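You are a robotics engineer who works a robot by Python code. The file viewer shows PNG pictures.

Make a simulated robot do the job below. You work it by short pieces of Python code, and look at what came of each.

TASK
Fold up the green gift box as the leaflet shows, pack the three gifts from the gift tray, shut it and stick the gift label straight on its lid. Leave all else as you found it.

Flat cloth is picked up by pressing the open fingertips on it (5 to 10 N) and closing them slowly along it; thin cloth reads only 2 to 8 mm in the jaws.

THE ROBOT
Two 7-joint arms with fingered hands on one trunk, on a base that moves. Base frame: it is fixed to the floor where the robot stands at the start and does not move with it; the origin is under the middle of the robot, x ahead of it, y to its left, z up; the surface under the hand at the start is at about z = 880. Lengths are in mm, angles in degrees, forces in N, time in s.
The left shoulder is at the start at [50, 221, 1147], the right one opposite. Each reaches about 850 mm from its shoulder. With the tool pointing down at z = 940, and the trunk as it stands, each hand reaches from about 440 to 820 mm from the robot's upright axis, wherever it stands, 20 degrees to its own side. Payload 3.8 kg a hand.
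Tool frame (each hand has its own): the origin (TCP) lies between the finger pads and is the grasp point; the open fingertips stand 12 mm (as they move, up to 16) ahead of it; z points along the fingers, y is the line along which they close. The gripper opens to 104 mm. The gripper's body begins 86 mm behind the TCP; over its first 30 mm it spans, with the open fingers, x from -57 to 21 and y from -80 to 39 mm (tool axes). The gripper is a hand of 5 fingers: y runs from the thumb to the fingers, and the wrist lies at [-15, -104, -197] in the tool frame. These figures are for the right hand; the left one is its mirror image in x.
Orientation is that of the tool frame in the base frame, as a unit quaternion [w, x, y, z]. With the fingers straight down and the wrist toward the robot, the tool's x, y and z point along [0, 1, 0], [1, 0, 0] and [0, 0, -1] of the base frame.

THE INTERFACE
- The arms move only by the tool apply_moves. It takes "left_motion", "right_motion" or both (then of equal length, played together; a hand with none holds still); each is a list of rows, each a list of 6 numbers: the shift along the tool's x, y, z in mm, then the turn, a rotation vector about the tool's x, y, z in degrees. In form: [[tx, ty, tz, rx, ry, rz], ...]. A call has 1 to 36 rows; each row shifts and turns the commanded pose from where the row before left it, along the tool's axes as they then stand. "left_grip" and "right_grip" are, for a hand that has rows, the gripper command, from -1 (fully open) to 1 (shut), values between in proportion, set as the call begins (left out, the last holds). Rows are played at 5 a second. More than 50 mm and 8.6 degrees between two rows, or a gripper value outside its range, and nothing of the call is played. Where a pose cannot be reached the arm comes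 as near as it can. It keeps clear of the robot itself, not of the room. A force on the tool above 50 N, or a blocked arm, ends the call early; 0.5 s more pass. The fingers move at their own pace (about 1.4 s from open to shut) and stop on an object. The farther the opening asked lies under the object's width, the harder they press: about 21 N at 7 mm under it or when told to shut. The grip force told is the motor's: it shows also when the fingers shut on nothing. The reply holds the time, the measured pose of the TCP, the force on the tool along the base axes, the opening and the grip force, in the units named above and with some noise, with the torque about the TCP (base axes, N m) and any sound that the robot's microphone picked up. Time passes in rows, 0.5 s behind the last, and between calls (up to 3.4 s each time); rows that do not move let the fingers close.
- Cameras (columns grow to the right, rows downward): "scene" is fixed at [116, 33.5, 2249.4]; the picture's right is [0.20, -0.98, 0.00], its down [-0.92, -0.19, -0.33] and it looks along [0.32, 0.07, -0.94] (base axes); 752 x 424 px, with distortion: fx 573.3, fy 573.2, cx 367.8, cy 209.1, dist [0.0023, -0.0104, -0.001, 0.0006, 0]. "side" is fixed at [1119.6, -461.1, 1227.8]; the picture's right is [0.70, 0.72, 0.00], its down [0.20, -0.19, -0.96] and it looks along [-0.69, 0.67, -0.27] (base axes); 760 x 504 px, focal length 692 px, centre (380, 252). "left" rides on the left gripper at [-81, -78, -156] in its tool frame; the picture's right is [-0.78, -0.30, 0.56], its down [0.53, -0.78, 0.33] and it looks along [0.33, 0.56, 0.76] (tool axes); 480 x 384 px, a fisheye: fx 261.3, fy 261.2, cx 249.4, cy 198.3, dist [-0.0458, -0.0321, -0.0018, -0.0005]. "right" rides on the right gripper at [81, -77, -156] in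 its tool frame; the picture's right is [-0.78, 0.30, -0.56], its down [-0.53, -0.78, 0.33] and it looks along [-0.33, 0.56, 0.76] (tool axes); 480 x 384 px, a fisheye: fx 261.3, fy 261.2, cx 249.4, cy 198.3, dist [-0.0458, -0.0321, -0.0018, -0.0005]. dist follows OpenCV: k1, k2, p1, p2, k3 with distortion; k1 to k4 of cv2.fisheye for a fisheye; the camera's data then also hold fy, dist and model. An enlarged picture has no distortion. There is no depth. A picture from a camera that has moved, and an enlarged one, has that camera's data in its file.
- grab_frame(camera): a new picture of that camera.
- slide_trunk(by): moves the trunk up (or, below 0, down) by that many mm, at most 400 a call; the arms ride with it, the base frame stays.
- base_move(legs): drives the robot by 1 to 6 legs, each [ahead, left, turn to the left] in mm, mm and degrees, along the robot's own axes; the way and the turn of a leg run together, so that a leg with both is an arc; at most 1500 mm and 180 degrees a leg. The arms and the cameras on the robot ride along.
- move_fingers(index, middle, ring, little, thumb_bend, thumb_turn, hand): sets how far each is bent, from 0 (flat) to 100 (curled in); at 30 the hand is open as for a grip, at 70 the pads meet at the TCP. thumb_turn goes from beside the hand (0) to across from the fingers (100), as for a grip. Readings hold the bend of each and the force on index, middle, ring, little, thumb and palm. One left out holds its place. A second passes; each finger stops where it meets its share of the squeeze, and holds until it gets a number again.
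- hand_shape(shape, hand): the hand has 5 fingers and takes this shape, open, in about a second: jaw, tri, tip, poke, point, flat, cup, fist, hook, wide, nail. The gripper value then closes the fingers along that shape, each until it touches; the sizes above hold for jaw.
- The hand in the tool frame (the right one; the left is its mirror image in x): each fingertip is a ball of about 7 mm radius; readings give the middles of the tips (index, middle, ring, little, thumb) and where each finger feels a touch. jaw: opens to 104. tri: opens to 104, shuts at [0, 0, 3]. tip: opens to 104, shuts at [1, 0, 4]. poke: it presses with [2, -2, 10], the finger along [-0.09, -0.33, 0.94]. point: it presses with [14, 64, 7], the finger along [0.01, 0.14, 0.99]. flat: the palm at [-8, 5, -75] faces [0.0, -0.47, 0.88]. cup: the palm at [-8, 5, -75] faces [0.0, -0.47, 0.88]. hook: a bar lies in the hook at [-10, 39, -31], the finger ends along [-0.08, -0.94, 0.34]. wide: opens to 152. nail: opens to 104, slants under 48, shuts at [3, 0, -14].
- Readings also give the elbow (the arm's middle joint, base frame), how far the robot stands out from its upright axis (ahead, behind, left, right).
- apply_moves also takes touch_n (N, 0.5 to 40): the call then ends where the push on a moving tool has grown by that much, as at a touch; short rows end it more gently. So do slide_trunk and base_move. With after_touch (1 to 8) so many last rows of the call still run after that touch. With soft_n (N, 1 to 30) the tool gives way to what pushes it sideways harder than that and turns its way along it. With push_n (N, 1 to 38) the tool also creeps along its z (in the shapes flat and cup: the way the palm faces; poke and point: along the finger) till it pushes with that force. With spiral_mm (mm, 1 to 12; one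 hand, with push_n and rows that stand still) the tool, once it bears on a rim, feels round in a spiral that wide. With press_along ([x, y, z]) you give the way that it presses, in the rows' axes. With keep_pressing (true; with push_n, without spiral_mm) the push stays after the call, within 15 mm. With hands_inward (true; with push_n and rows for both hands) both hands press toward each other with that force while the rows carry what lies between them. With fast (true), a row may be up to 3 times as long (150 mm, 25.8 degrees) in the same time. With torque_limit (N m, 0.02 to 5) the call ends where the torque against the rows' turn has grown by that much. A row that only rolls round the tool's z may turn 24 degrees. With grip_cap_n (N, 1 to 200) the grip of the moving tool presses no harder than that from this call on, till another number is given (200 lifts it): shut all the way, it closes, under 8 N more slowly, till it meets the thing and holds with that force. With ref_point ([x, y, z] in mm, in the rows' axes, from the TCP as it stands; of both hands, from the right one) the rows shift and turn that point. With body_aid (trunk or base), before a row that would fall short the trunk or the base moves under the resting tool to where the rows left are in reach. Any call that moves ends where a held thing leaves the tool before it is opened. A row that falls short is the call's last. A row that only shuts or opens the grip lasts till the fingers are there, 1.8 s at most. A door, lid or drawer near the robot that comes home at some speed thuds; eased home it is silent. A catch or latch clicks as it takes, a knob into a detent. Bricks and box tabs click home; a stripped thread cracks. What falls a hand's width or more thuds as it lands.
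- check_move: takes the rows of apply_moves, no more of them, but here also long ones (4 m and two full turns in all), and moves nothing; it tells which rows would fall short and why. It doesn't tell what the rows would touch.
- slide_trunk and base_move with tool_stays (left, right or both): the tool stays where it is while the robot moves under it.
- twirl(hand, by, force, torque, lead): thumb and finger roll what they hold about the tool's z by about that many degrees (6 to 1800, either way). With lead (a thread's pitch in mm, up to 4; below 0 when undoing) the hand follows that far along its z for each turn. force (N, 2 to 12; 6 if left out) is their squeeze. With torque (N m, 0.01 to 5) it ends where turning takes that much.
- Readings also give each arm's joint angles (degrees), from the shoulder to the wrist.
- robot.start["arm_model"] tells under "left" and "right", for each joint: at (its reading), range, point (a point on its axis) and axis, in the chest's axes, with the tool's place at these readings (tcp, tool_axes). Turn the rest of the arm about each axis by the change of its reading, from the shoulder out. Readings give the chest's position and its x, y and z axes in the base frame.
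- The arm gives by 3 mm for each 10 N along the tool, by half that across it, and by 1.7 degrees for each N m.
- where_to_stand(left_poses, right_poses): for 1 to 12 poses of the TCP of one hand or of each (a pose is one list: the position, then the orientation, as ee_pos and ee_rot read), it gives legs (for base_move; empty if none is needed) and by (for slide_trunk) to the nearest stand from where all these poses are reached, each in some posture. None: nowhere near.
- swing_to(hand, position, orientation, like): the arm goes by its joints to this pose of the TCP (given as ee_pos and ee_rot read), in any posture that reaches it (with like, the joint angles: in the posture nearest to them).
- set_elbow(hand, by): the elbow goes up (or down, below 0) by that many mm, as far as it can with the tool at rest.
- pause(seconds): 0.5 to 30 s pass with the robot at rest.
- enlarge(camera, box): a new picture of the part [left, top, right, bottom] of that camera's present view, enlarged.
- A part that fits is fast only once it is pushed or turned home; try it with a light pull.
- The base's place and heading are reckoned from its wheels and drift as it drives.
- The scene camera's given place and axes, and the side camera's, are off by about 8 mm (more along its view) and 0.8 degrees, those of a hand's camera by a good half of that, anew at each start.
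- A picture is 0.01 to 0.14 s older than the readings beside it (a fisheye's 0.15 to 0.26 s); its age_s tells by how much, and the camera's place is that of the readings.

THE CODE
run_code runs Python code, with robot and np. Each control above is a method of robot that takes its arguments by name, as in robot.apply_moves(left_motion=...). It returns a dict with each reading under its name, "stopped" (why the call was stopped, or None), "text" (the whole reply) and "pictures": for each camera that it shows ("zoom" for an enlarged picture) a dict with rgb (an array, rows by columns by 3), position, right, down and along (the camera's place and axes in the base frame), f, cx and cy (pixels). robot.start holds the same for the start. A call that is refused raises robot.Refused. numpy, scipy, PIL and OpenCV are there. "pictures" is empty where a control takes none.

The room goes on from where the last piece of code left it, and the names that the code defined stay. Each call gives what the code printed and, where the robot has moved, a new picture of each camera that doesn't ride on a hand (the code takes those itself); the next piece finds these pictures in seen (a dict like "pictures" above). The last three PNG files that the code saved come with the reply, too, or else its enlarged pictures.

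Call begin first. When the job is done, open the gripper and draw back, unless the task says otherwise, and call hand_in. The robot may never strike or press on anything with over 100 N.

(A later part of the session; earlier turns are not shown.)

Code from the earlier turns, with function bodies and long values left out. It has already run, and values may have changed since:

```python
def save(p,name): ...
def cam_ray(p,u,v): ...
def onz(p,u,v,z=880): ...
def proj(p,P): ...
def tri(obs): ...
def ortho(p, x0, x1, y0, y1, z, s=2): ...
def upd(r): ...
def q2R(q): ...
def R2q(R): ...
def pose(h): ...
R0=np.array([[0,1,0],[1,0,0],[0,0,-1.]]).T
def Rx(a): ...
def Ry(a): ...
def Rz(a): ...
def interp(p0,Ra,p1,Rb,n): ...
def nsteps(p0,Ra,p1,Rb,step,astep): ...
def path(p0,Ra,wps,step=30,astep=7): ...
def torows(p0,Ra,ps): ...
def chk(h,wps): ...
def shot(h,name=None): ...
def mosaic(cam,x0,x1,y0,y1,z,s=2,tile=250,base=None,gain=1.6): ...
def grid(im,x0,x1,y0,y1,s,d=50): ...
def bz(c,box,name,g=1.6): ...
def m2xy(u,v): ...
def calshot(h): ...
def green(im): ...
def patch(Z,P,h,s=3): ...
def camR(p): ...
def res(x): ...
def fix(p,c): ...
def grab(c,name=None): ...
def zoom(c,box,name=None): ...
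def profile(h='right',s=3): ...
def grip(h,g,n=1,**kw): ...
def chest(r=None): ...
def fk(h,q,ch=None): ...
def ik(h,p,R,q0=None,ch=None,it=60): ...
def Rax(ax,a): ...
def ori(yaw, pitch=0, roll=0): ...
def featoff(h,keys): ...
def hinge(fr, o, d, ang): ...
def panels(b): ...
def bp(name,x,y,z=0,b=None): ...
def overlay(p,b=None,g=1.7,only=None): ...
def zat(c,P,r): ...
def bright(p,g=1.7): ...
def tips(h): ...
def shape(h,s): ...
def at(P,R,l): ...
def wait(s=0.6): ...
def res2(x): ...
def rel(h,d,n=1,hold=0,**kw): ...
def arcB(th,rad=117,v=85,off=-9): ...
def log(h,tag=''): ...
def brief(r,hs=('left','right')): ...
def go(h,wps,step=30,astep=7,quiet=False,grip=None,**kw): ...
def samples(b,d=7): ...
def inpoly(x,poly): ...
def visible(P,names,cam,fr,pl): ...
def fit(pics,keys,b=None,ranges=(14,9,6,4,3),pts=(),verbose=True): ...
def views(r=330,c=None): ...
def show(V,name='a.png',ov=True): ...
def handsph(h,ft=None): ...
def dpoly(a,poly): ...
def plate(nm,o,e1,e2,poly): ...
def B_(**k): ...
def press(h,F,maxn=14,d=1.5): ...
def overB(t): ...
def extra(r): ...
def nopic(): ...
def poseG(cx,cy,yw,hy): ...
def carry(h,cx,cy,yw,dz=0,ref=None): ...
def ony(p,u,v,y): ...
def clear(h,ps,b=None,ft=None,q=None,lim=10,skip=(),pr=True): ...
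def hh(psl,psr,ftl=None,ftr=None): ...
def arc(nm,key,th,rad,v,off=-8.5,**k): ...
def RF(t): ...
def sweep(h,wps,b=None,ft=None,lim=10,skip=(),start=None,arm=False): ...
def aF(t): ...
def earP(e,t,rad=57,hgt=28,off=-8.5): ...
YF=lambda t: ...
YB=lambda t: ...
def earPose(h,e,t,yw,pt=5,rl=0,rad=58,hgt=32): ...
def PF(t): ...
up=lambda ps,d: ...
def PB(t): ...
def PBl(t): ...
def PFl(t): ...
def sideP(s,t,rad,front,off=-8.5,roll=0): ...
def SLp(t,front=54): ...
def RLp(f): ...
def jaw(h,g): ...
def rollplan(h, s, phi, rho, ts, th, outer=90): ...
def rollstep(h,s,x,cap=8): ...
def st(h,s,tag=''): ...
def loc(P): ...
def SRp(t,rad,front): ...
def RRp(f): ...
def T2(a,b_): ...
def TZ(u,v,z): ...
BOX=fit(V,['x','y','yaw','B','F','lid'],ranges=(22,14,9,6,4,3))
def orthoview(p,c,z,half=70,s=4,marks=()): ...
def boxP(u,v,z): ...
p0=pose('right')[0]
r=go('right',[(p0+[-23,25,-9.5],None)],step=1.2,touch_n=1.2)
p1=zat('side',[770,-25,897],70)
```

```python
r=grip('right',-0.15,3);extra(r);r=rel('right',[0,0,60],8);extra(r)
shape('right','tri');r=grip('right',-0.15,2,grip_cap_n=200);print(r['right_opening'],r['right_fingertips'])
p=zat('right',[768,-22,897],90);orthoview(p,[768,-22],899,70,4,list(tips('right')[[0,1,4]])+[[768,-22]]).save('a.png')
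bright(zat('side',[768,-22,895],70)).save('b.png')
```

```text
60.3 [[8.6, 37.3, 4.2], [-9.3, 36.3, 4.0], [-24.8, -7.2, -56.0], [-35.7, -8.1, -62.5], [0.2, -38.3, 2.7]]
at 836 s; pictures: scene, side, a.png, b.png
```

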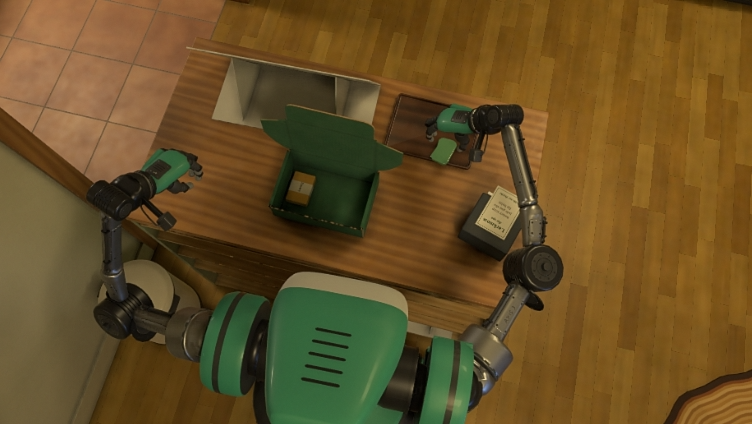

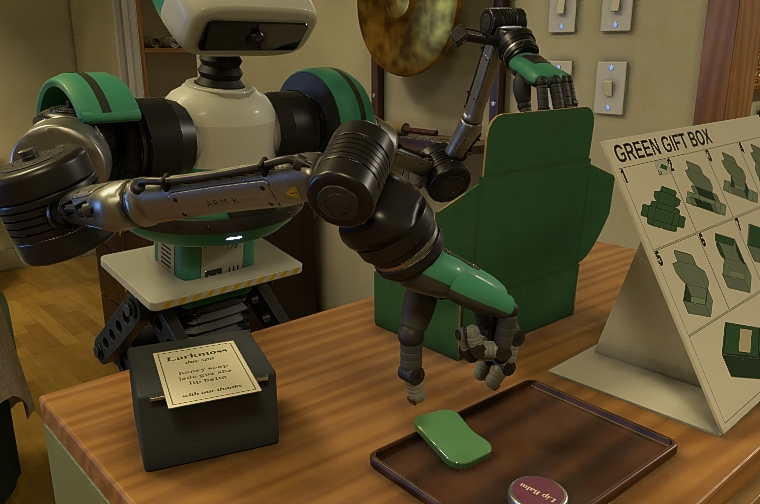

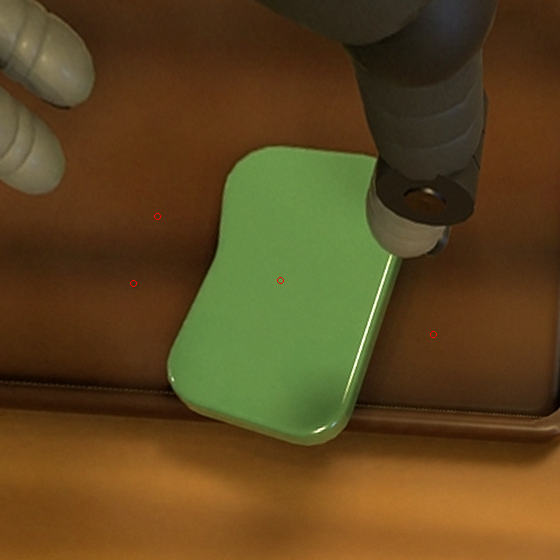

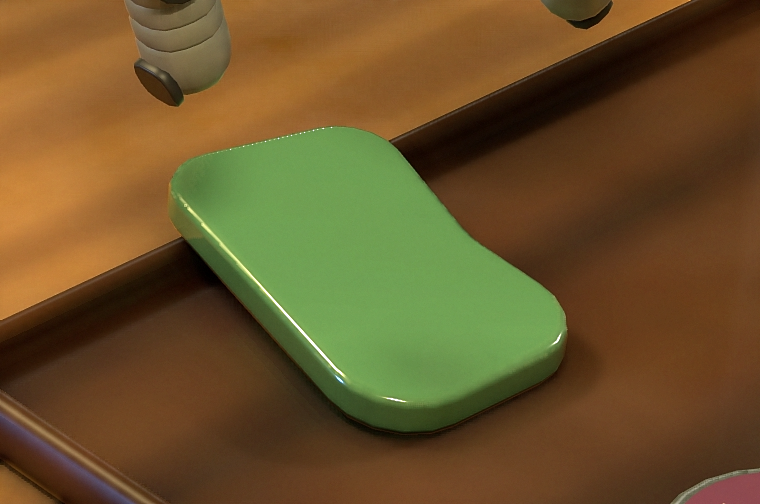

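```python
GC=np.array([767.3,-25,0]);Rg=ori(72,1,3)
r=go('right',[(GC+[0,0,912],Rg)],step=8,grip=-0.1,quiet=True)
r=go('right',[(GC+[0,0,896],Rg)],step=1.5,touch_n=1.5);print(tips('right')[[0,1,4]],r.get('right_touch'))
r=grip('right',1,5,grip_cap_n=7);brief(r,('right',));print(r['right_fingertips'],r.get('right_touch'))
zg0=pose('right')[0][2]
r=rel('right',[0,0,14],8,3);brief(r,('right',));print(r.get('right_touch'),r['right_mean force'])
r=wait(3);print(r.get('right_touch'),r['right_opening'])
show([zat('side',[768,-25,905],60)],ov=False)
```

```text
STOPPED: stopped in row 11 (right hand): the force on the tool changed by as much as was asked; the commanded pose now lies on the row's line, as far along as the tool got
right pos [767.  -25.4 898.3] F [-0.4, 0.3, 1.2] open 57.3 ff [0.0, 0.0, 0.1, 0.0, 1.0, 0.0] J [ 91  30 -72  54 107 -73 -53]
  > stopped in row 11 (right hand): the force on the tool changed by as much as was asked; the commanded pose now lies on the row's line, as far along as the tool got
[[769.6  11.8 895.5]
 [785.    6.2 894.6]
 [755.7 -58.8 894.7]] [None, None, None, None, [-1.0, -40.6, 12.7]]
right pos [767.  -25.5 898.4] F [0.5, -1.3, 2.2] open 41.5 ff [3.4, 3.5, 0.0, 0.0, 8.3, 0.0] J [ 91  30 -72  54 107 -73 -53]
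[[7.6, 26.4, 3.7], [-7.8, 27.0, 4.4], [-24.9, -6.5, -64.4], [-35.9, -7.5, -70.6], [-0.7, -32.7, 3.1]] [[7.3, 21.8, 4.3], [-7.7, 22.4, 4.2], None, None, [-0.1, -26.9, 4.9]]
right pos [766.4 -26.7 911.6] F [-0.1, -0.5, -1.1] open 41.2 ff [3.5, 3.3, 0.0, 0.0, 6.9, 0.0] J [ 92  30 -72  55 107 -74 -52]
[[8.3, 21.9, 3.6], [-7.6, 22.2, 4.5], None, None, [0.2, -26.6, 2.5]] [-0.07, -0.03, -0.78]
[[7.9, 22.4, 4.5], [-7.4, 22.6, 4.2], None, None, [0.9, -26.5, 3.2]] 41.2
at 848 s; pictures: scene, side, a.png
```

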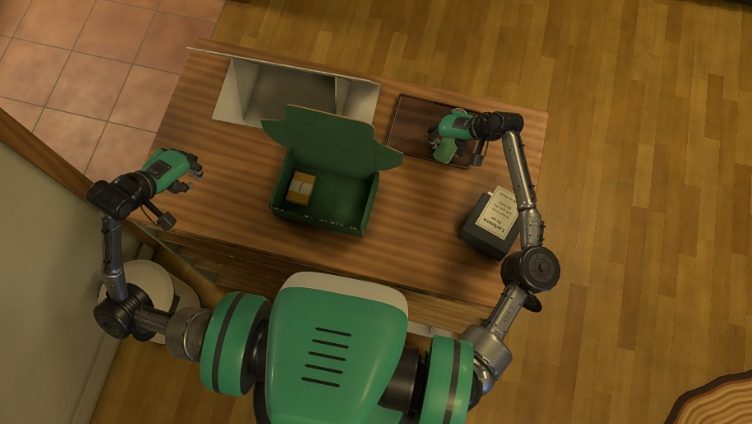

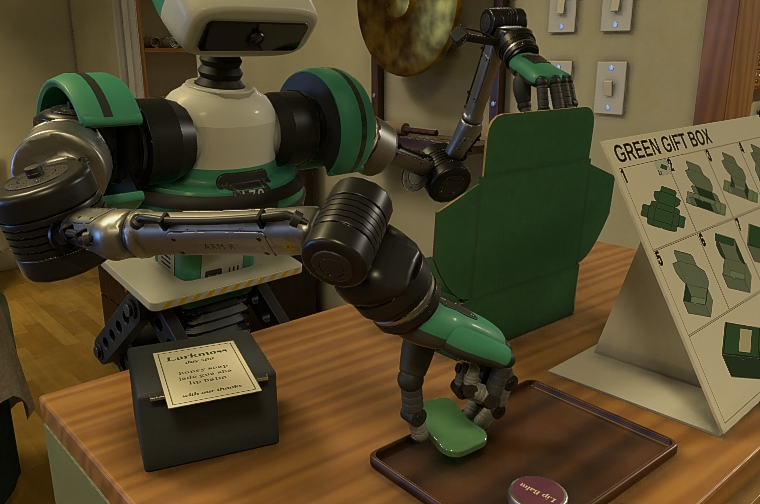

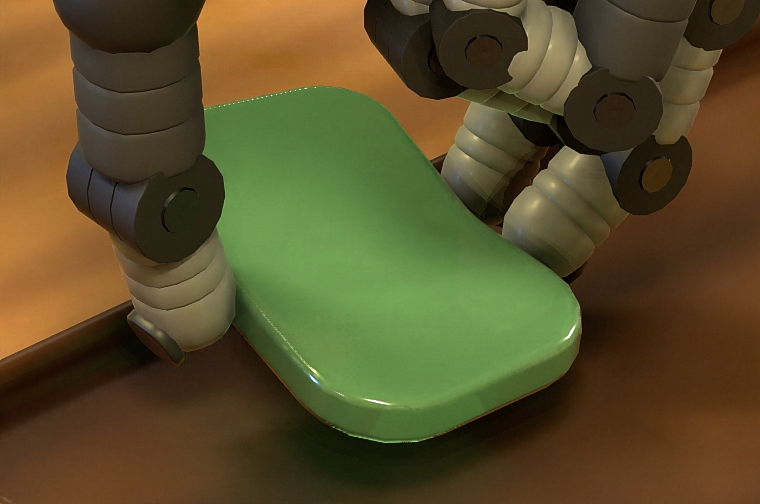

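```python
Rb_=ori(BOX['yaw']+270,1,-3);PLC=boxP(-5,34,896)
W=[([750,-40,990],ori(72,1,0)),([660,-50,1010],ori(65,1,-3)),([570,10,1010],ori(65,1,-3)),(PLC+[-15,-30,105],ori(80,1,-3)),(PLC+[-3,0,85],Rb_),(PLC+[0,0,14],Rb_)]
sweep('right',W,arm=True,skip=('tray','table'));r=chk('right',W)
assert 'every row' in r['text']
r=go('right',W[:5],step=12,astep=3);print(r.get('right_touch'),r['right_elbow'])
assert not r['stopped']
r=go('right',W[5:],step=5,touch_n=3)
if not r['stopped']: r=go('right',[(PLC+[0,0,-4],Rb_)],step=1.5,touch_n=1.5)
print(r.get('right_touch'))
show([zat('right',[585,215,900],110)],ov=False)
```

```text
sweep right {}
every row is in reach
right fingertips at the last pose, as now bent (base frame): [[582.0, 239.0, 907.0], [598.0, 238.0, 908.0], [609.0, 204.0, 978.0], [621.0, 203.0, 983.0], [586.0, 179.0, 907.0]]
right pos [584.9 210.7 981.8] F [0.7, -0.7, -0.9] open 42.8 ff [3.8, 3.2, 0.0, 0.1, 6.9, 0.0] J [ 98  22 -76  96  95 -66 -15]
[[7.8, 21.7, 4.2], [-8.5, 22.2, 3.6], None, None, [0.4, -25.6, 3.3]] [459.6, -191.5, 1101.9]
right pos [587.5 211.  909.5] F [0.4, -0.4, -0.3] open 43.1 ff [3.4, 3.9, 0.1, 0.0, 7.2, 0.1] J [ 92  24 -81  97  90 -59 -17]
STOPPED: stopped in row 11 (right hand): the force on the tool changed by as much as was asked; the commanded pose now lies on the row's line, as far along as the tool got
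right pos [588.9 210.  895.5] F [0.2, 0.1, 0.4] open 43.2 ff [3.5, 3.9, 0.1, 0.1, 7.2, 0.1] J [ 91  23 -81  96  89 -59 -18]
  > stopped in row 11 (right hand): the force on the tool changed by as much as was asked; the commanded pose now lies on the row's line, as far along as the tool got
[[7.9, 20.9, 4.3], [-9.4, 21.9, 3.8], None, None, [-0.3, -25.9, 2.0]]
at 864 s; pictures: scene, side, a.png
```

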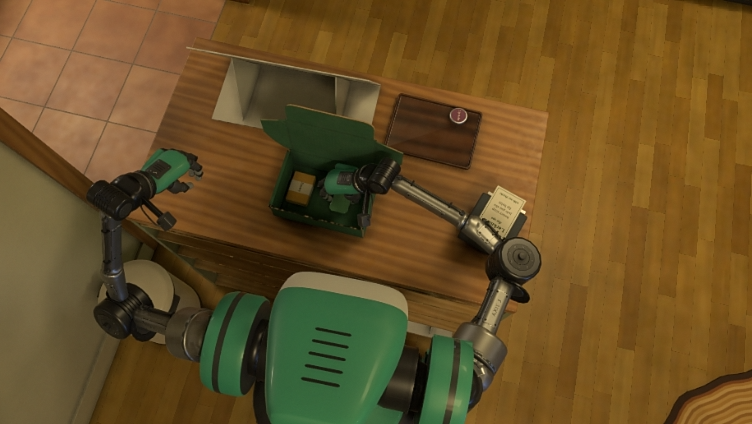

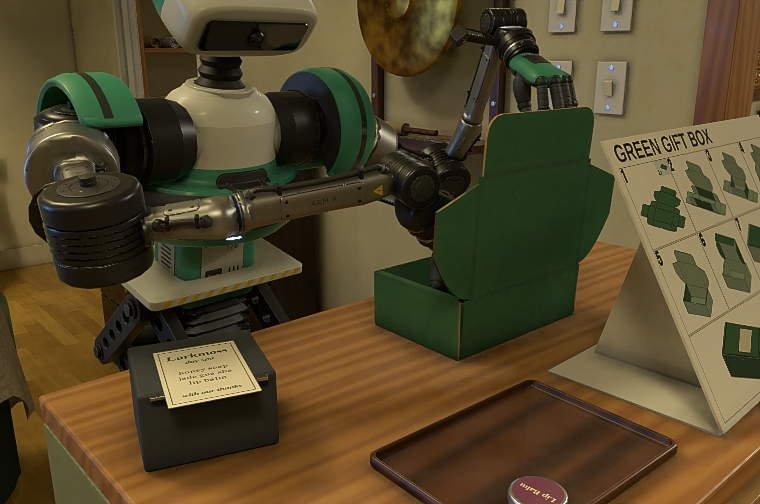

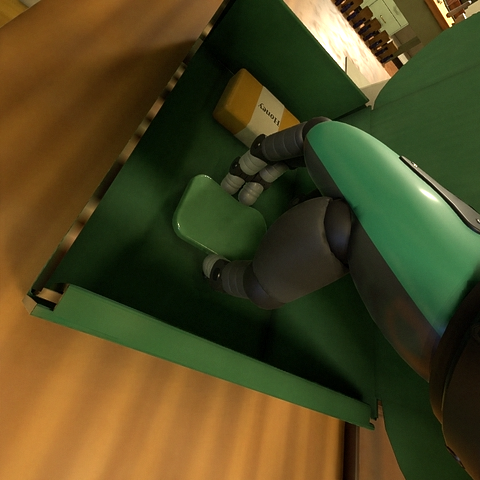

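```python
r=rel('right',[0,-4,0.5],3)
r=grip('right',0.0,3);extra(r)
r=rel('right',[0,3,25],6);r=go('right',[(PLC+[-5,-5,100],Rb_),([560,20,1020],ori(55)),([670,-55,1020],ori(35)),([860,-50,960],ori(22,0,-3))],step=18,quiet=True)
r=grip('right',-0.25,2,grip_cap_n=200);print(r['right_opening'])
BC=np.array([872,-47,0]);Rg=ori(22,1,-2)
r=go('right',[(BC+[0,0,935],Rg)],step=10)
p=zat('right',[872,-47,900],80);orthoview(p,[872,-47],901,60,4,list(tips('right')[[0,1,4]])+[BC]).save('a.png')
ZB=zat('scene',[585,244,900],140);orthoview(ZB,[585,244],897,125,2.4,[bp('base',u,v,0) for u in(-73,0,73) for v in(-107.5,-35,0,107.5)]).save('b.png')
```

```text
62.2
right pos [872.3 -46.5 934.8] F [-0.6, -0.5, -0.5] open 62.2 ff [0.0, 0.1, 0.0, 0.2, 0.0, 0.1] J [ 98  22 -76  46  76 -59   0]
at 877 s; pictures: scene, side, a.png, b.png
```

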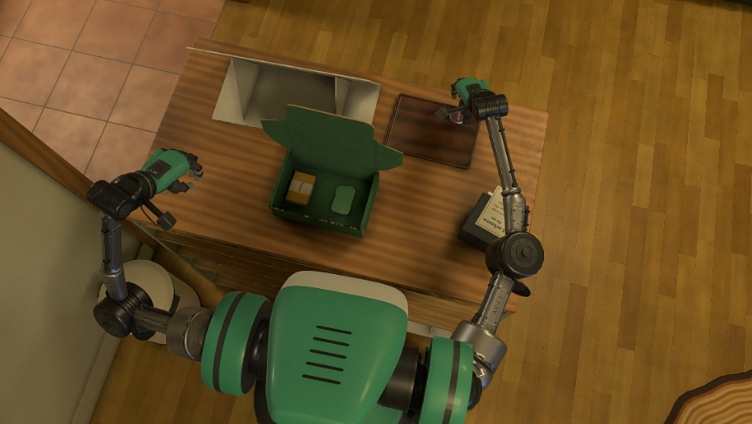

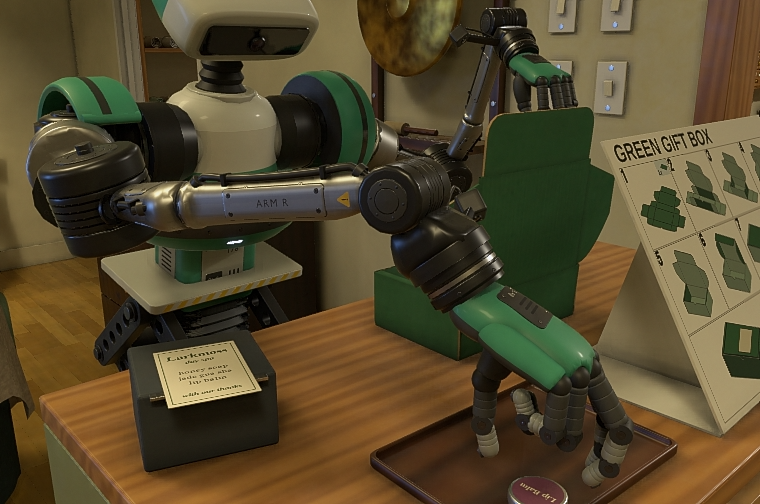

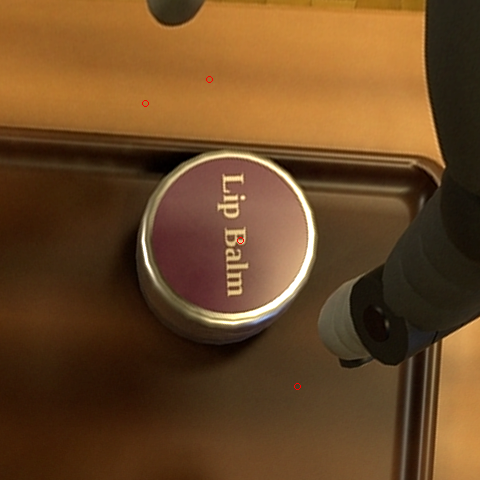

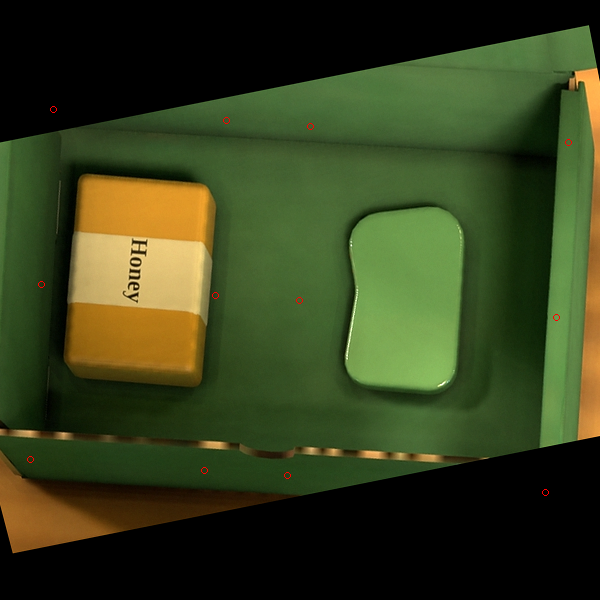

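```python
BC=np.array([872.7,-44,0]);yt=Rg[:,1].copy();yt[2]=0
r=go('right',[(BC+[0,0,905.5],Rg)],step=3,touch_n=2)
r=go('right',[(BC+[0,0,905.5]-32*yt,Rg)],step=2.5,touch_n=3)
r=go('right',[(BC+[0,0,905.5]-21*yt,Rg)],step=3,quiet=True)
p=zat('right',[855,-50,900],70);orthoview(p,[855,-50],901,60,4,list(tips('right')[[0,1,4]])+[pose('right')[0]]).save('a.png');print(pose('right')[0])
```

```text
right pos [872.7 -43.2 906.5] F [-0.1, -0.1, 0.9] open 62.2 ff [0.0, 0.0, 0.1, 0.0, 0.0, 0.0] J [ 95  21 -76  45  76 -57   0]
right pos [843.3 -56.3 906.2] F [-1.1, -0.4, 0.6] open 62.3 ff [0.0, 0.0, 0.0, 0.0, 0.1, 0.0] J [ 94  31 -76  61  73 -58   8]
[853.2 -52.  905. ]
at 884 s; pictures: scene, side, a.png
```

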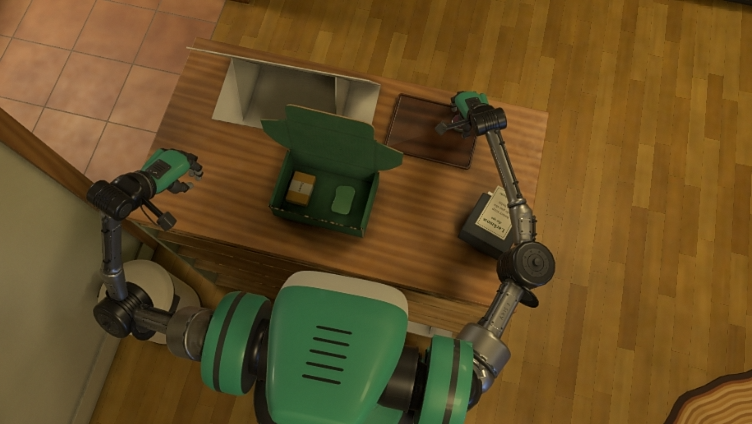

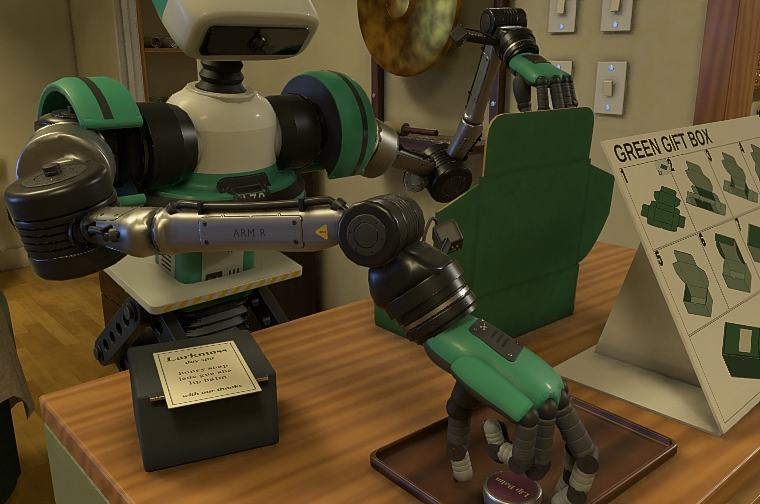

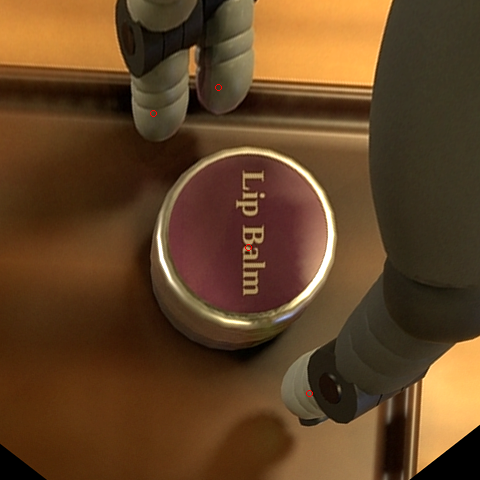

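```python
BC=np.array([853.5,-53,0])
r=go('right',[(BC+[0,0,897],Rg)],step=1.5,grip=-0.05,touch_n=1.5)
r=grip('right',1,5,grip_cap_n=7);brief(r,('right',));print(r.get('right_touch'))
zb0=pose('right')[0][2]
r=rel('right',[0,0,18],8,3);brief(r,('right',));print(r.get('right_touch'),r['right_mean force'])
Rb_=ori(BOX['yaw']+180,1,-2);PLC=boxP(-6,-8,zb0-1)
W=[([830,-50,985],ori(22,1,-2)),([670,-60,1015],ori(22,1,-2)),([555,20,1015],ori(15,1,-2)),(PLC+[-12,-20,110],Rb_),(PLC+[-3,0,85],Rb_),(PLC+[0,0,30],Rb_)]
sweep('right',W,arm=True,skip=('tray','table'));c=chk('right',W)
assert 'every row' in c['text'] and 38<r['right_opening']<48
r=go('right',W,step=14,astep=3);print(r.get('right_touch'))
p=zat('right',[590,252,910],90);orthoview(p,[590,252],905,70,4,[pose('right')[0]]).save('a.png')
```

```text
right pos [853.2 -53.  897.7] F [0.3, -0.5, 0.1] open 54.0 ff [0.1, 0.1, 0.0, 0.1, 0.4, 0.0] J [ 94  28 -77  56  74 -56   5]
right pos [853.2 -53.  898. ] F [0.2, -0.4, 0.9] open 39.3 ff [3.4, 3.3, 0.1, 0.0, 7.0, 0.0] J [ 94  28 -77  56  74 -56   5]
[[7.8, 21.1, 4.0], [-7.8, 20.9, 4.1], None, None, [-0.5, -24.4, 4.2]]
right pos [854.2 -54.5 916.1] F [0.1, -0.5, -1.6] open 39.3 ff [3.4, 3.6, 0.0, 0.0, 6.9, 0.0] J [ 95  28 -76  56  75 -58   5]
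[[8.1, 21.2, 4.1], [-7.8, 21.1, 3.9], None, None, [-1.6, -23.3, 3.1]] [-0.14, 0.25, -0.27]
  sweep right {}
every row is in reach
right fingertips at the last pose, as now bent (base frame): [[617.0, 259.0, 921.0], [615.0, 242.0, 921.0], [583.0, 230.0, 991.0], [580.0, 219.0, 997.0], [561.0, 254.0, 921.0]]
right pos [592.8 252.1 924.2] F [1.1, -0.9, 1.2] open 39.3 ff [3.1, 3.7, 0.1, 0.1, 6.5, 0.0] J [108   0 -93  94  59 -94  96]
[[7.7, 21.0, 3.7], [-8.0, 20.7, 3.9], None, None, [-0.6, -23.1, 3.0]]
at 901 s; pictures: scene, side, a.png
```

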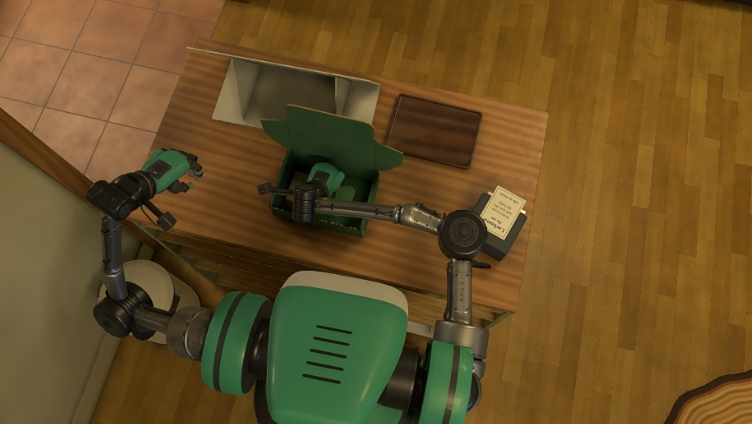

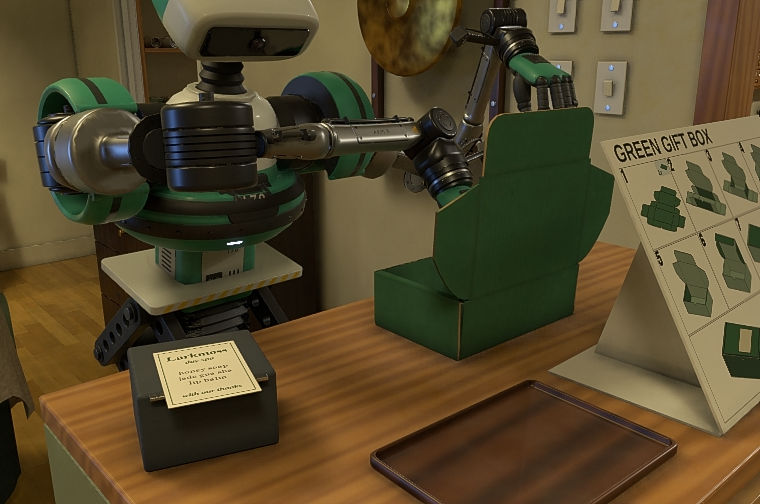

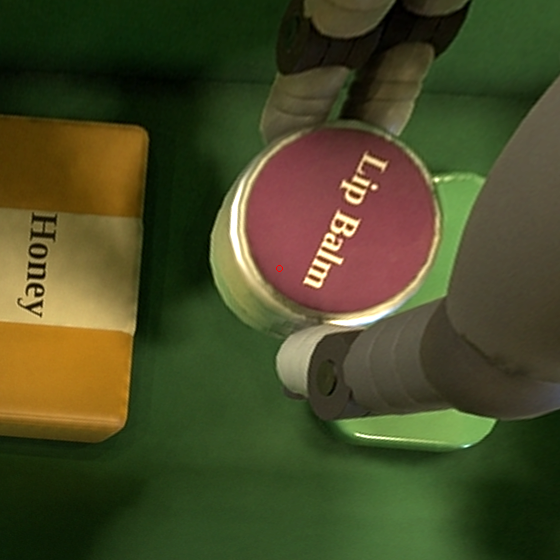

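```python
r=go('right',[(PLC+[0,1.5,8],Rb_)],step=4,touch_n=2.5)
r=go('right',[(PLC+[0,1.5,-3],Rb_)],step=1.5,touch_n=1.5)
assert pose('right')[0][2]<PLC[2]+3
r=grip('right',-0.1,3);extra(r)
r=rel('right',[0,0,35],6);r=go('right',[(PLC+[-8,-10,105],Rb_),([540,60,1040],ori(15)),([530,-60,1090],ori(30))],step=16,quiet=True)
V=[zat('scene',[590,248,990],260),zat('side',[590,248,980],260)];BOX=fit(V,['x','y','yaw','B','F','lid','T','DL','DR'])
show([zat('scene',[585,244,920],150)],ov=False)
```

```text
right pos [588.2 253.2 907.1] F [-0.4, -0.3, -0.1] open 39.3 ff [3.1, 3.7, 0.1, 0.0, 6.5, 0.0] J [106  -1 -94  93  58 -93  97]
STOPPED: stopped in row 9 (right hand): the force on the tool changed by as much as was asked; the commanded pose now lies on the row's line, as far along as the tool got
right pos [590.7 252.7 894.6] F [0.4, -0.5, 0.7] open 39.9 ff [3.4, 2.8, 0.1, 0.1, 6.5, 0.1] J [106  -1 -96  94  57 -91  98]
  > stopped in row 9 (right hand): the force on the tool changed by as much as was asked; the commanded pose now lies on the row's line, as far along as the tool got
{'x': 584.0, 'y': 243.9, 'yaw': -183.5, 'B': 88.1, 'F': 87.2, 'lid': -1.6, 'T': -1.0, 'DL': -0.3, 'DR': -0.6} n 527 med 0.9
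at 914 s; pictures: scene, side, a.png
```

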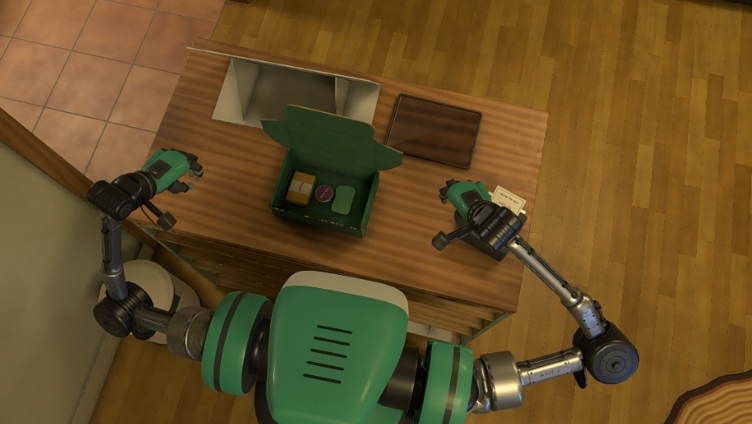

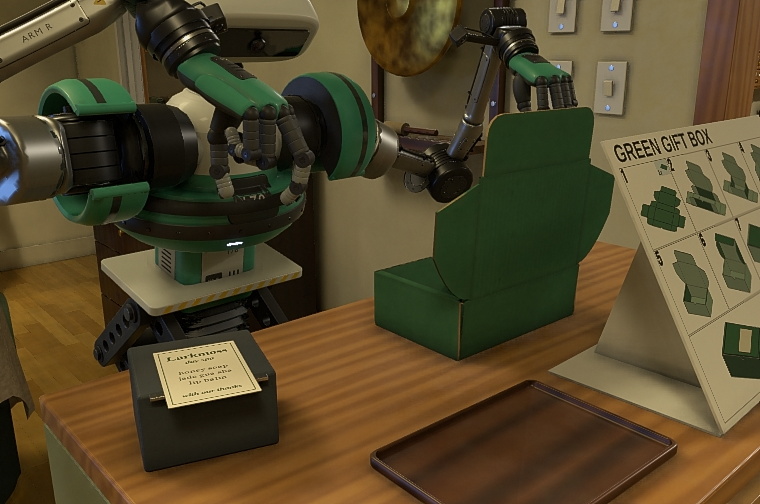

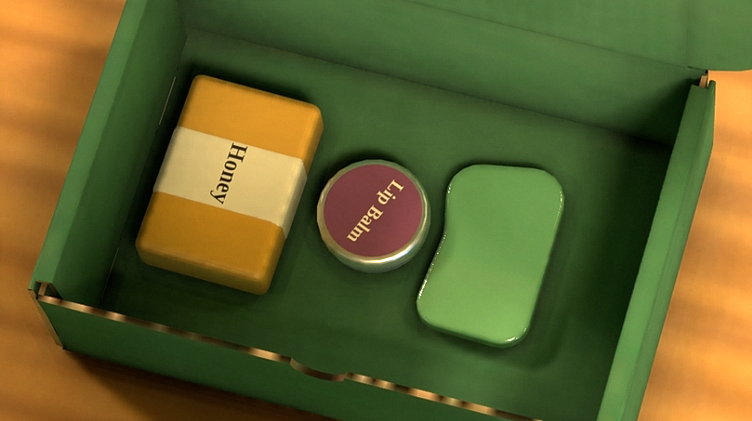

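```python
go('left',[([480,480,1100],ori(-20,10))],step=25,quiet=True)
r=upd(robot.slide_trunk(by=210));print(r['stopped'],r['chest position'])
r=upd(robot.base_move(legs=[[-75,128,0]]));brief(r);print(r['robot x, y, heading'],r['chest position'],r['left_elbow'],r['right_elbow'])
r=shape('left','point');LT=np.array(r['left_fingertips'][0])
shape('right','jaw');r=grip('right',-1,2,grip_cap_n=200);FT=np.array(r['right_fingertips']);RM=FT[:2].mean(0)
V=[zat('scene',[590,248,990],260),zat('side',[590,248,980],260)];BOX=fit(V,['x','y','yaw','B','F','lid','T','DL','DR'])
Y0=BOX['yaw']+180
def pA(d,lid=None,gap=0): return at(bp('lid',144-d,0,8.3+gap,B_(lid=BOX['lid'] if lid is None else lid)),Rz(Y0)@Ry(-5)@Rx(-93)@R0,LT)
def pB(t,lid=None,rho=52): return at(bp('T',rho,0,-8.3,B_(T=t,lid=BOX['lid'] if lid is None else lid)),ori(Y0,np.interp(t,[0,100],[0,15])),RM)
qa=qb=None
for t,d in((-15,12),(0,12),(30,12),(60,14),(80,24),(102,36)):
    a=pA(d);b_=pB(t);qa,ea,_,ela=ik('left',*a,qa);qb,eb,_,elb=ik('right',*b_,qb);bb=B_(T=max(t,0))
    print(t,qa.round(),round(ea),qb.round(),round(eb),hh(a,b_),clear('left',a,bb,q=qa,pr=False),clear('right',b_,bb,q=qb,pr=False))
nopic()
```

```text
None [91.8, 113.3, 1322.4]
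left pos [ 404.3  607.2 1308.9] F [-0.7, 0.8, -0.5] open 9.5 ff [0.0, 0.1, 0.0, 0.1, 0.1, 0.0] J [  16   61   36  124   84 -101    5]
right pos [ 454.6   68.6 1302.6] F [-1.8, 0.1, 0.4] open 56.3 ff [0.0, 0.2, 0.0, 0.0, 0.1, 0.0] J [ 78  58 -43 119  84 -93  26]
[42.1, 238.3, -0.3] [14.7, 241.6, 1320.3] [113.9, 723.6, 1209.2] [229.0, -220.5, 1306.7]
{'x': 582.8, 'y': 244.3, 'yaw': -183.9, 'B': 87.5, 'F': 88.4, 'lid': -1.8, 'T': 0.5, 'DL': -0.5, 'DR': 0.8} n 490 med 0.77
-15 [ 21.   5.  -8.  71. 103. -51.  -6.] 0 [ 86.  15. -80.  76.  50. -81.  64.] 0 thumb1/thumbT:50 ['lid:indexT:2', 'lid:index3:4', 'T:indexT:7', 'T:index3:9'] ['T:index2:5', 'T:index3:6']
0 [ 21.   5.  -9.  71. 104. -50.  -6.] 0 [ 90.  17. -85.  80.  55. -80.  68.] 0 indexT/middleT:52 ['lid:indexT:2', 'lid:index3:4', 'T:indexT:7', 'T:index3:9'] ['T:index3:-5', 'T:index2:-5']
30 [ 21.   5.  -9.  71. 104. -50.  -6.] 0 [ 91.  21. -88.  91.  50. -81.  76.] 0 indexT/middleT:47 ['lid:indexT:2', 'lid:index3:4', 'T:indexT:7', 'T:index3:9'] ['T:indexT:-1', 'T:middleT:0']
60 [ 21.   4.  -8.  71. 104. -51.  -6.] 0 [ 88.  23. -90. 100.  42. -83.  83.] 0 thumb2/indexT:37 ['lid:indexT:2', 'lid:index3:4', 'T:indexT:8'] ['T:middleT:-0', 'T:indexT:-0']
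80 [ 21.   4.  -8.  69. 104. -51.  -8.] 0 [ 84.  24. -90. 103.  35. -84.  86.] 0 thumb2/indexT:31 ['lid:indexT:2', 'lid:index3:4'] ['T:middleT:-1', 'T:indexT:0']
102 [ 21.   3.  -7.  67. 105. -52. -11.] 0 [ 77.  24. -88. 105.  25. -85.  86.] 0 thumb2/indexT:24 ['lid:indexT:2', 'lid:index3:4', 'T:thumb1:7'] ['T:middleT:-1', 'T:indexT:0']
at 923 s; pictures: scene, side, n.png
```

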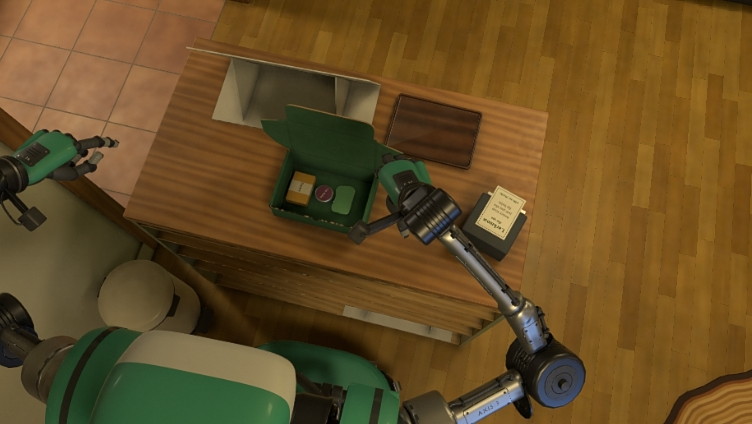

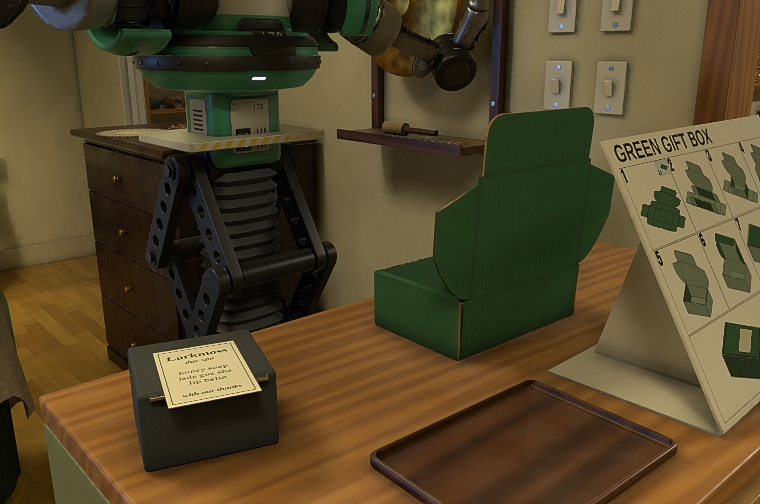

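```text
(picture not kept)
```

```python
BT=B_(B=90,lid=2,T=0)
def pA(d,gap=0): return at(bp('lid',144-d,0,8.3+gap,BT),Rz(Y0)@Ry(-5)@Rx(-93)@R0,LT)
def pB(t,rho=52):
    b=dict(BT);b['T']=t;return at(bp('T',rho,0,-8.3,b),ori(Y0,np.interp(t,[0,100],[-5,15])),RM)
WA=[at([520,480,1200],ori(Y0,0,-50),LT),up(pA(12),[-50,130,0]),up(pA(12),[-25,0,0]),pA(12)]
WB=[up(pB(-42),[-20,-40,90]),up(pB(-42),[0,0,60]),up(pB(-42),[0,0,10])]
sweep('left',WA,arm=True);sweep('right',WB,arm=True)
go('left',WA,step=18,quiet=True);go('right',WB,step=15,quiet=True)
def log2(tag):
    r=wait(0.6);print(tag,'A',r['left_ft_force'],r['left_finger forces'][0],'B',r['right_ft_force'],r['right_finger forces'][:3],r['stopped'] or '')
for t in(-15,0,15,30,45):
    go('right',[pB(t-7),pB(t)],step=4,quiet=True);log2(t)
BOX.update(B=90,lid=4,T=38)
V=[zat('scene',[600,244,1020],240),zat('side',[620,244,1040],220)];BOX=fit(V,['x','y','yaw','B','lid','T']);show(V[1:])
```

```text
sweep left {}
  sweep right {'T': (3.0, 'index2', 41)}
-15 A [-0.4, -0.7, 0.3] 0.0 B [-0.2, 0.0, 1.1] [0.4, 0.0, 0.0] 
0 A [0.5, -0.5, -0.4] 0.1 B [0.8, 0.4, -0.7] [0.5, 0.0, 0.0] 
15 A [-2.9, 1.0, 0.6] 3.4 B [3.5, 0.8, 1.5] [2.5, 0.0, 0.0] 
30 A [-5.2, -0.4, -2.1] 4.8 B [2.8, 0.9, 1.0] [3.5, 0.6, 0.0] 
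45 A [-5.6, 2.0, -1.0] 5.8 B [3.6, -1.4, 2.7] [1.2, 3.5, 0.2] 
{'x': 584.7, 'y': 243.8, 'yaw': -183.8, 'B': 86.8, 'lid': 8.4, 'T': 34.8} n 427 med 0.76
at 945 s; pictures: scene, side, a.png
```

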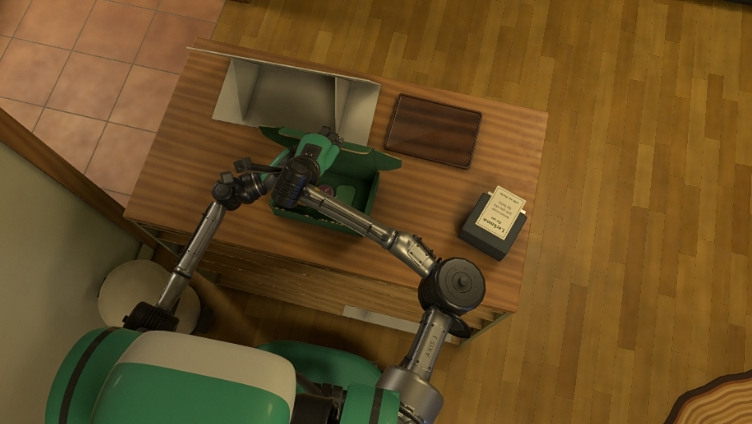

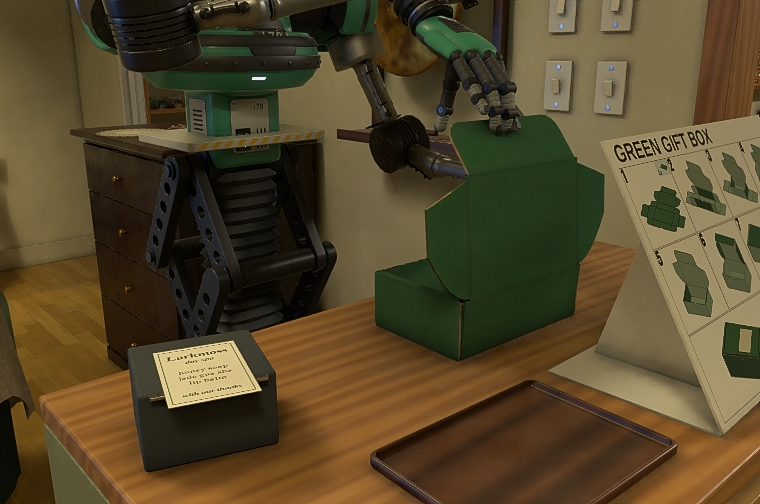

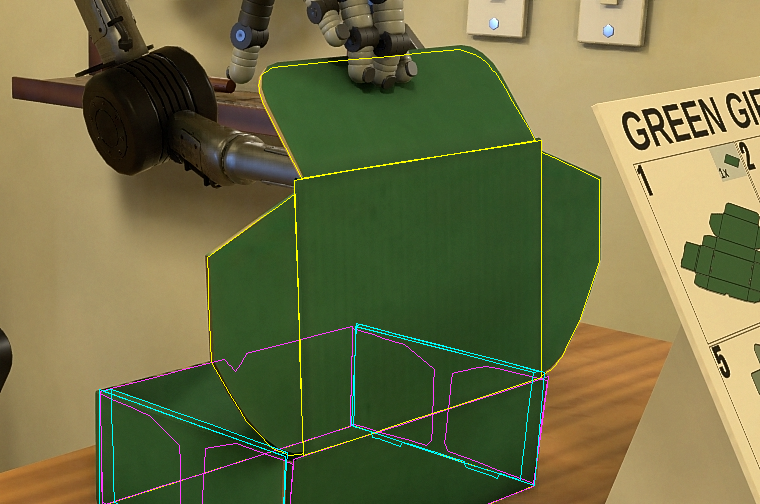

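```python
BA=dict(BT)
def pA(d,gap=0): return at(bp('lid',144-d,0,8.3+gap,BA),Rz(Y0)@Ry(-5)@Rx(-93)@R0,LT)
BT=B_(lid=8)
for t in(50,62,72):
    go('right',[pB(t-6),pB(t)],step=4,quiet=True);log2(t)
rel('left',[0,0,-12],4);log2('A down')
for t in(84,):
    go('right',[pB(t-6),pB(t)],step=4,quiet=True);log2(t)
rel('left',[0,0,-9],3);log2('A down')
go('right',[pB(90),pB(96)],step=4,quiet=True);log2(96)
BOX.update(T=94)
V=[zat('scene',[600,244,1020],240),zat('side',[620,244,1040],220),zat('left',[620,300,1090],110)];BOX=fit(V,['x','y','yaw','B','lid','T']);show(V[1:])
```

```text
50 A [-3.6, 0.0, -1.7] 4.3 B [2.8, -0.2, 3.1] [0.1, 4.1, 0.0] 
62 A [-5.9, 1.3, -1.6] 5.4 B [4.6, -0.5, 1.9] [3.1, 1.3, 0.1] 
72 A [-1.5, 0.4, -0.3] 1.0 B [-0.1, -0.3, 2.5] [1.8, 1.1, 0.0] 
A down A [0.7, 0.1, 0.4] 0.0 B [-1.7, 0.3, 2.6] [0.0, 3.4, 0.0] 
84 A [0.4, -0.1, 0.0] 0.1 B [-0.9, -1.1, 3.1] [0.1, 3.6, 0.0] 
A down A [0.0, -0.4, -0.6] 0.0 B [-0.2, -0.4, 3.4] [0.1, 2.9, 0.1] 
96 A [-0.5, -0.7, 0.1] 0.1 B [-0.2, 0.2, 3.4] [0.0, 3.1, 0.1] 
{'x': 586.6, 'y': 243.4, 'yaw': -183.4, 'B': 88.2, 'lid': 5.8, 'T': 98.3} n 700 med 0.85
at 958 s; pictures: scene, side, a.png
```

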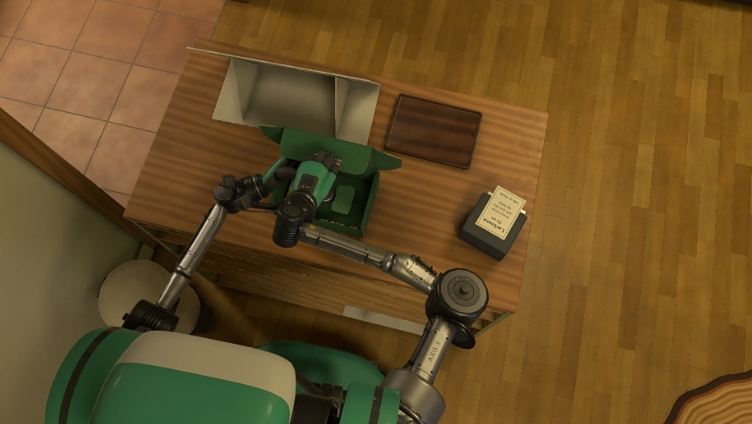

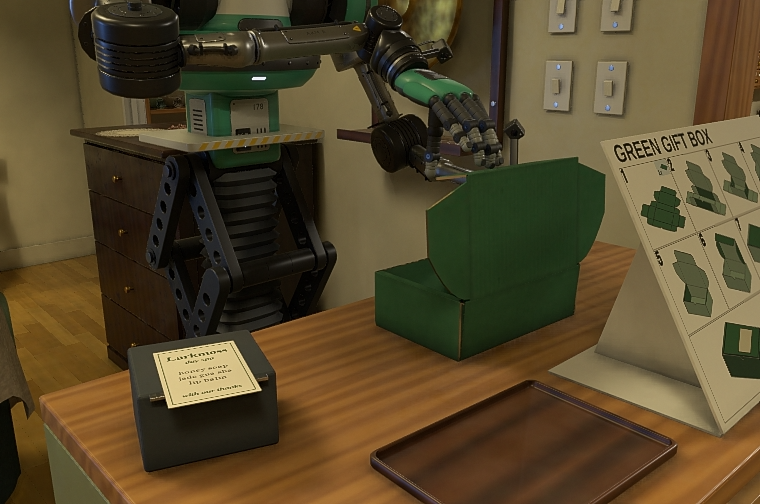

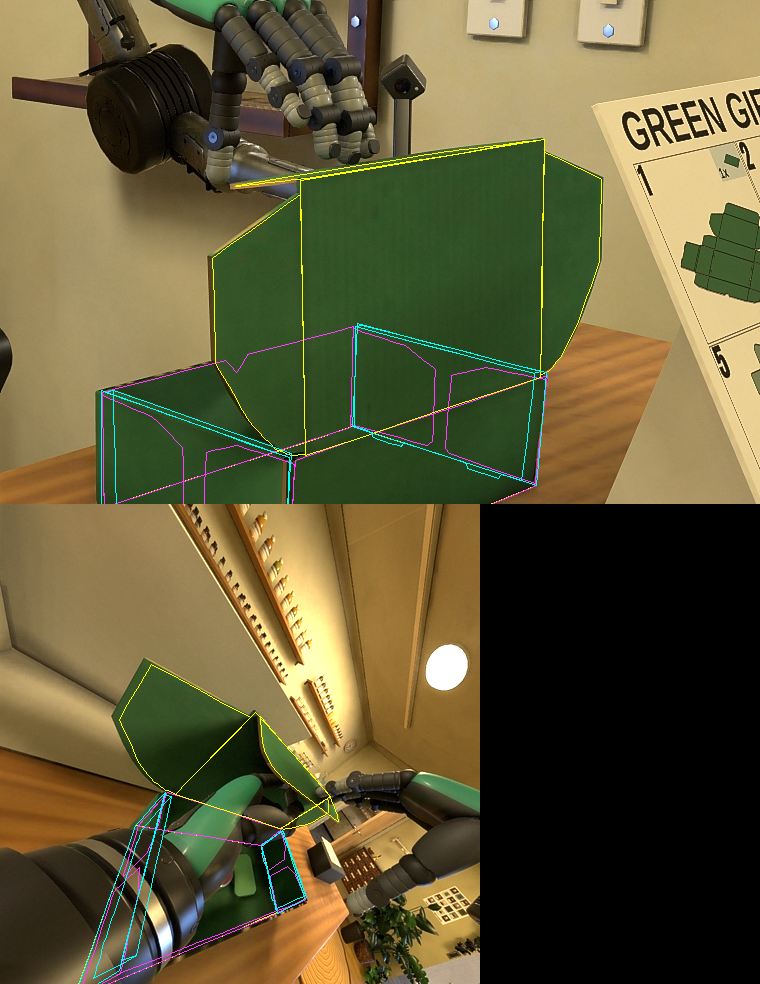

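```python
go('right',[pB(t) for t in(85,70,55,45)],step=6,quiet=True)
go('right',[up(pose('right'),[0,0,40]),([520,40,1200],ori(25)),([500,20,1080],ori(55,10))],step=18,quiet=True)
go('left',[up(pose('left'),[-40,0,-5]),up(pose('left'),[-90,130,0]),([500,480,1080],ori(-55,10))],step=15,quiet=True)
BOX.update(T=66,lid=0)
V=[zat('scene',[600,244,1000],240),zat('side',[620,244,1010],240)];BOX=fit(V,['x','y','yaw','B','F','lid','T','DL','DR'])
pl_=zat('left',[610,244,980],200);pr_=zat('right',[610,244,980],200)
fit([pl_],['x','y','z','yaw']);fit([pr_],['x','y','z','yaw']);fit([pl_,pr_],['x','y','z','yaw','B','F','lid','T','DL','DR']);show([V[1],pr_])
```

```text
{'x': 584.2, 'y': 243.6, 'yaw': -183.8, 'B': 86.2, 'F': 90.9, 'lid': 1.7, 'T': 68.0, 'DL': -0.5, 'DR': 1.1} n 601 med 0.66
{'x': 585.2, 'y': 250.0, 'z': 876.2, 'yaw': -184.8} n 359 med 1.1
{'x': 582.0, 'y': 246.2, 'z': 880.3, 'yaw': -183.5} n 367 med 0.88
{'x': 584.1, 'y': 249.8, 'z': 878.1, 'yaw': -183.4, 'B': 85.9, 'F': 89.1, 'lid': 3.7, 'T': 67.7, 'DL': 4.4, 'DR': -1.7} n 727 med 0.98
at 971 s; pictures: scene, side, a.png
```

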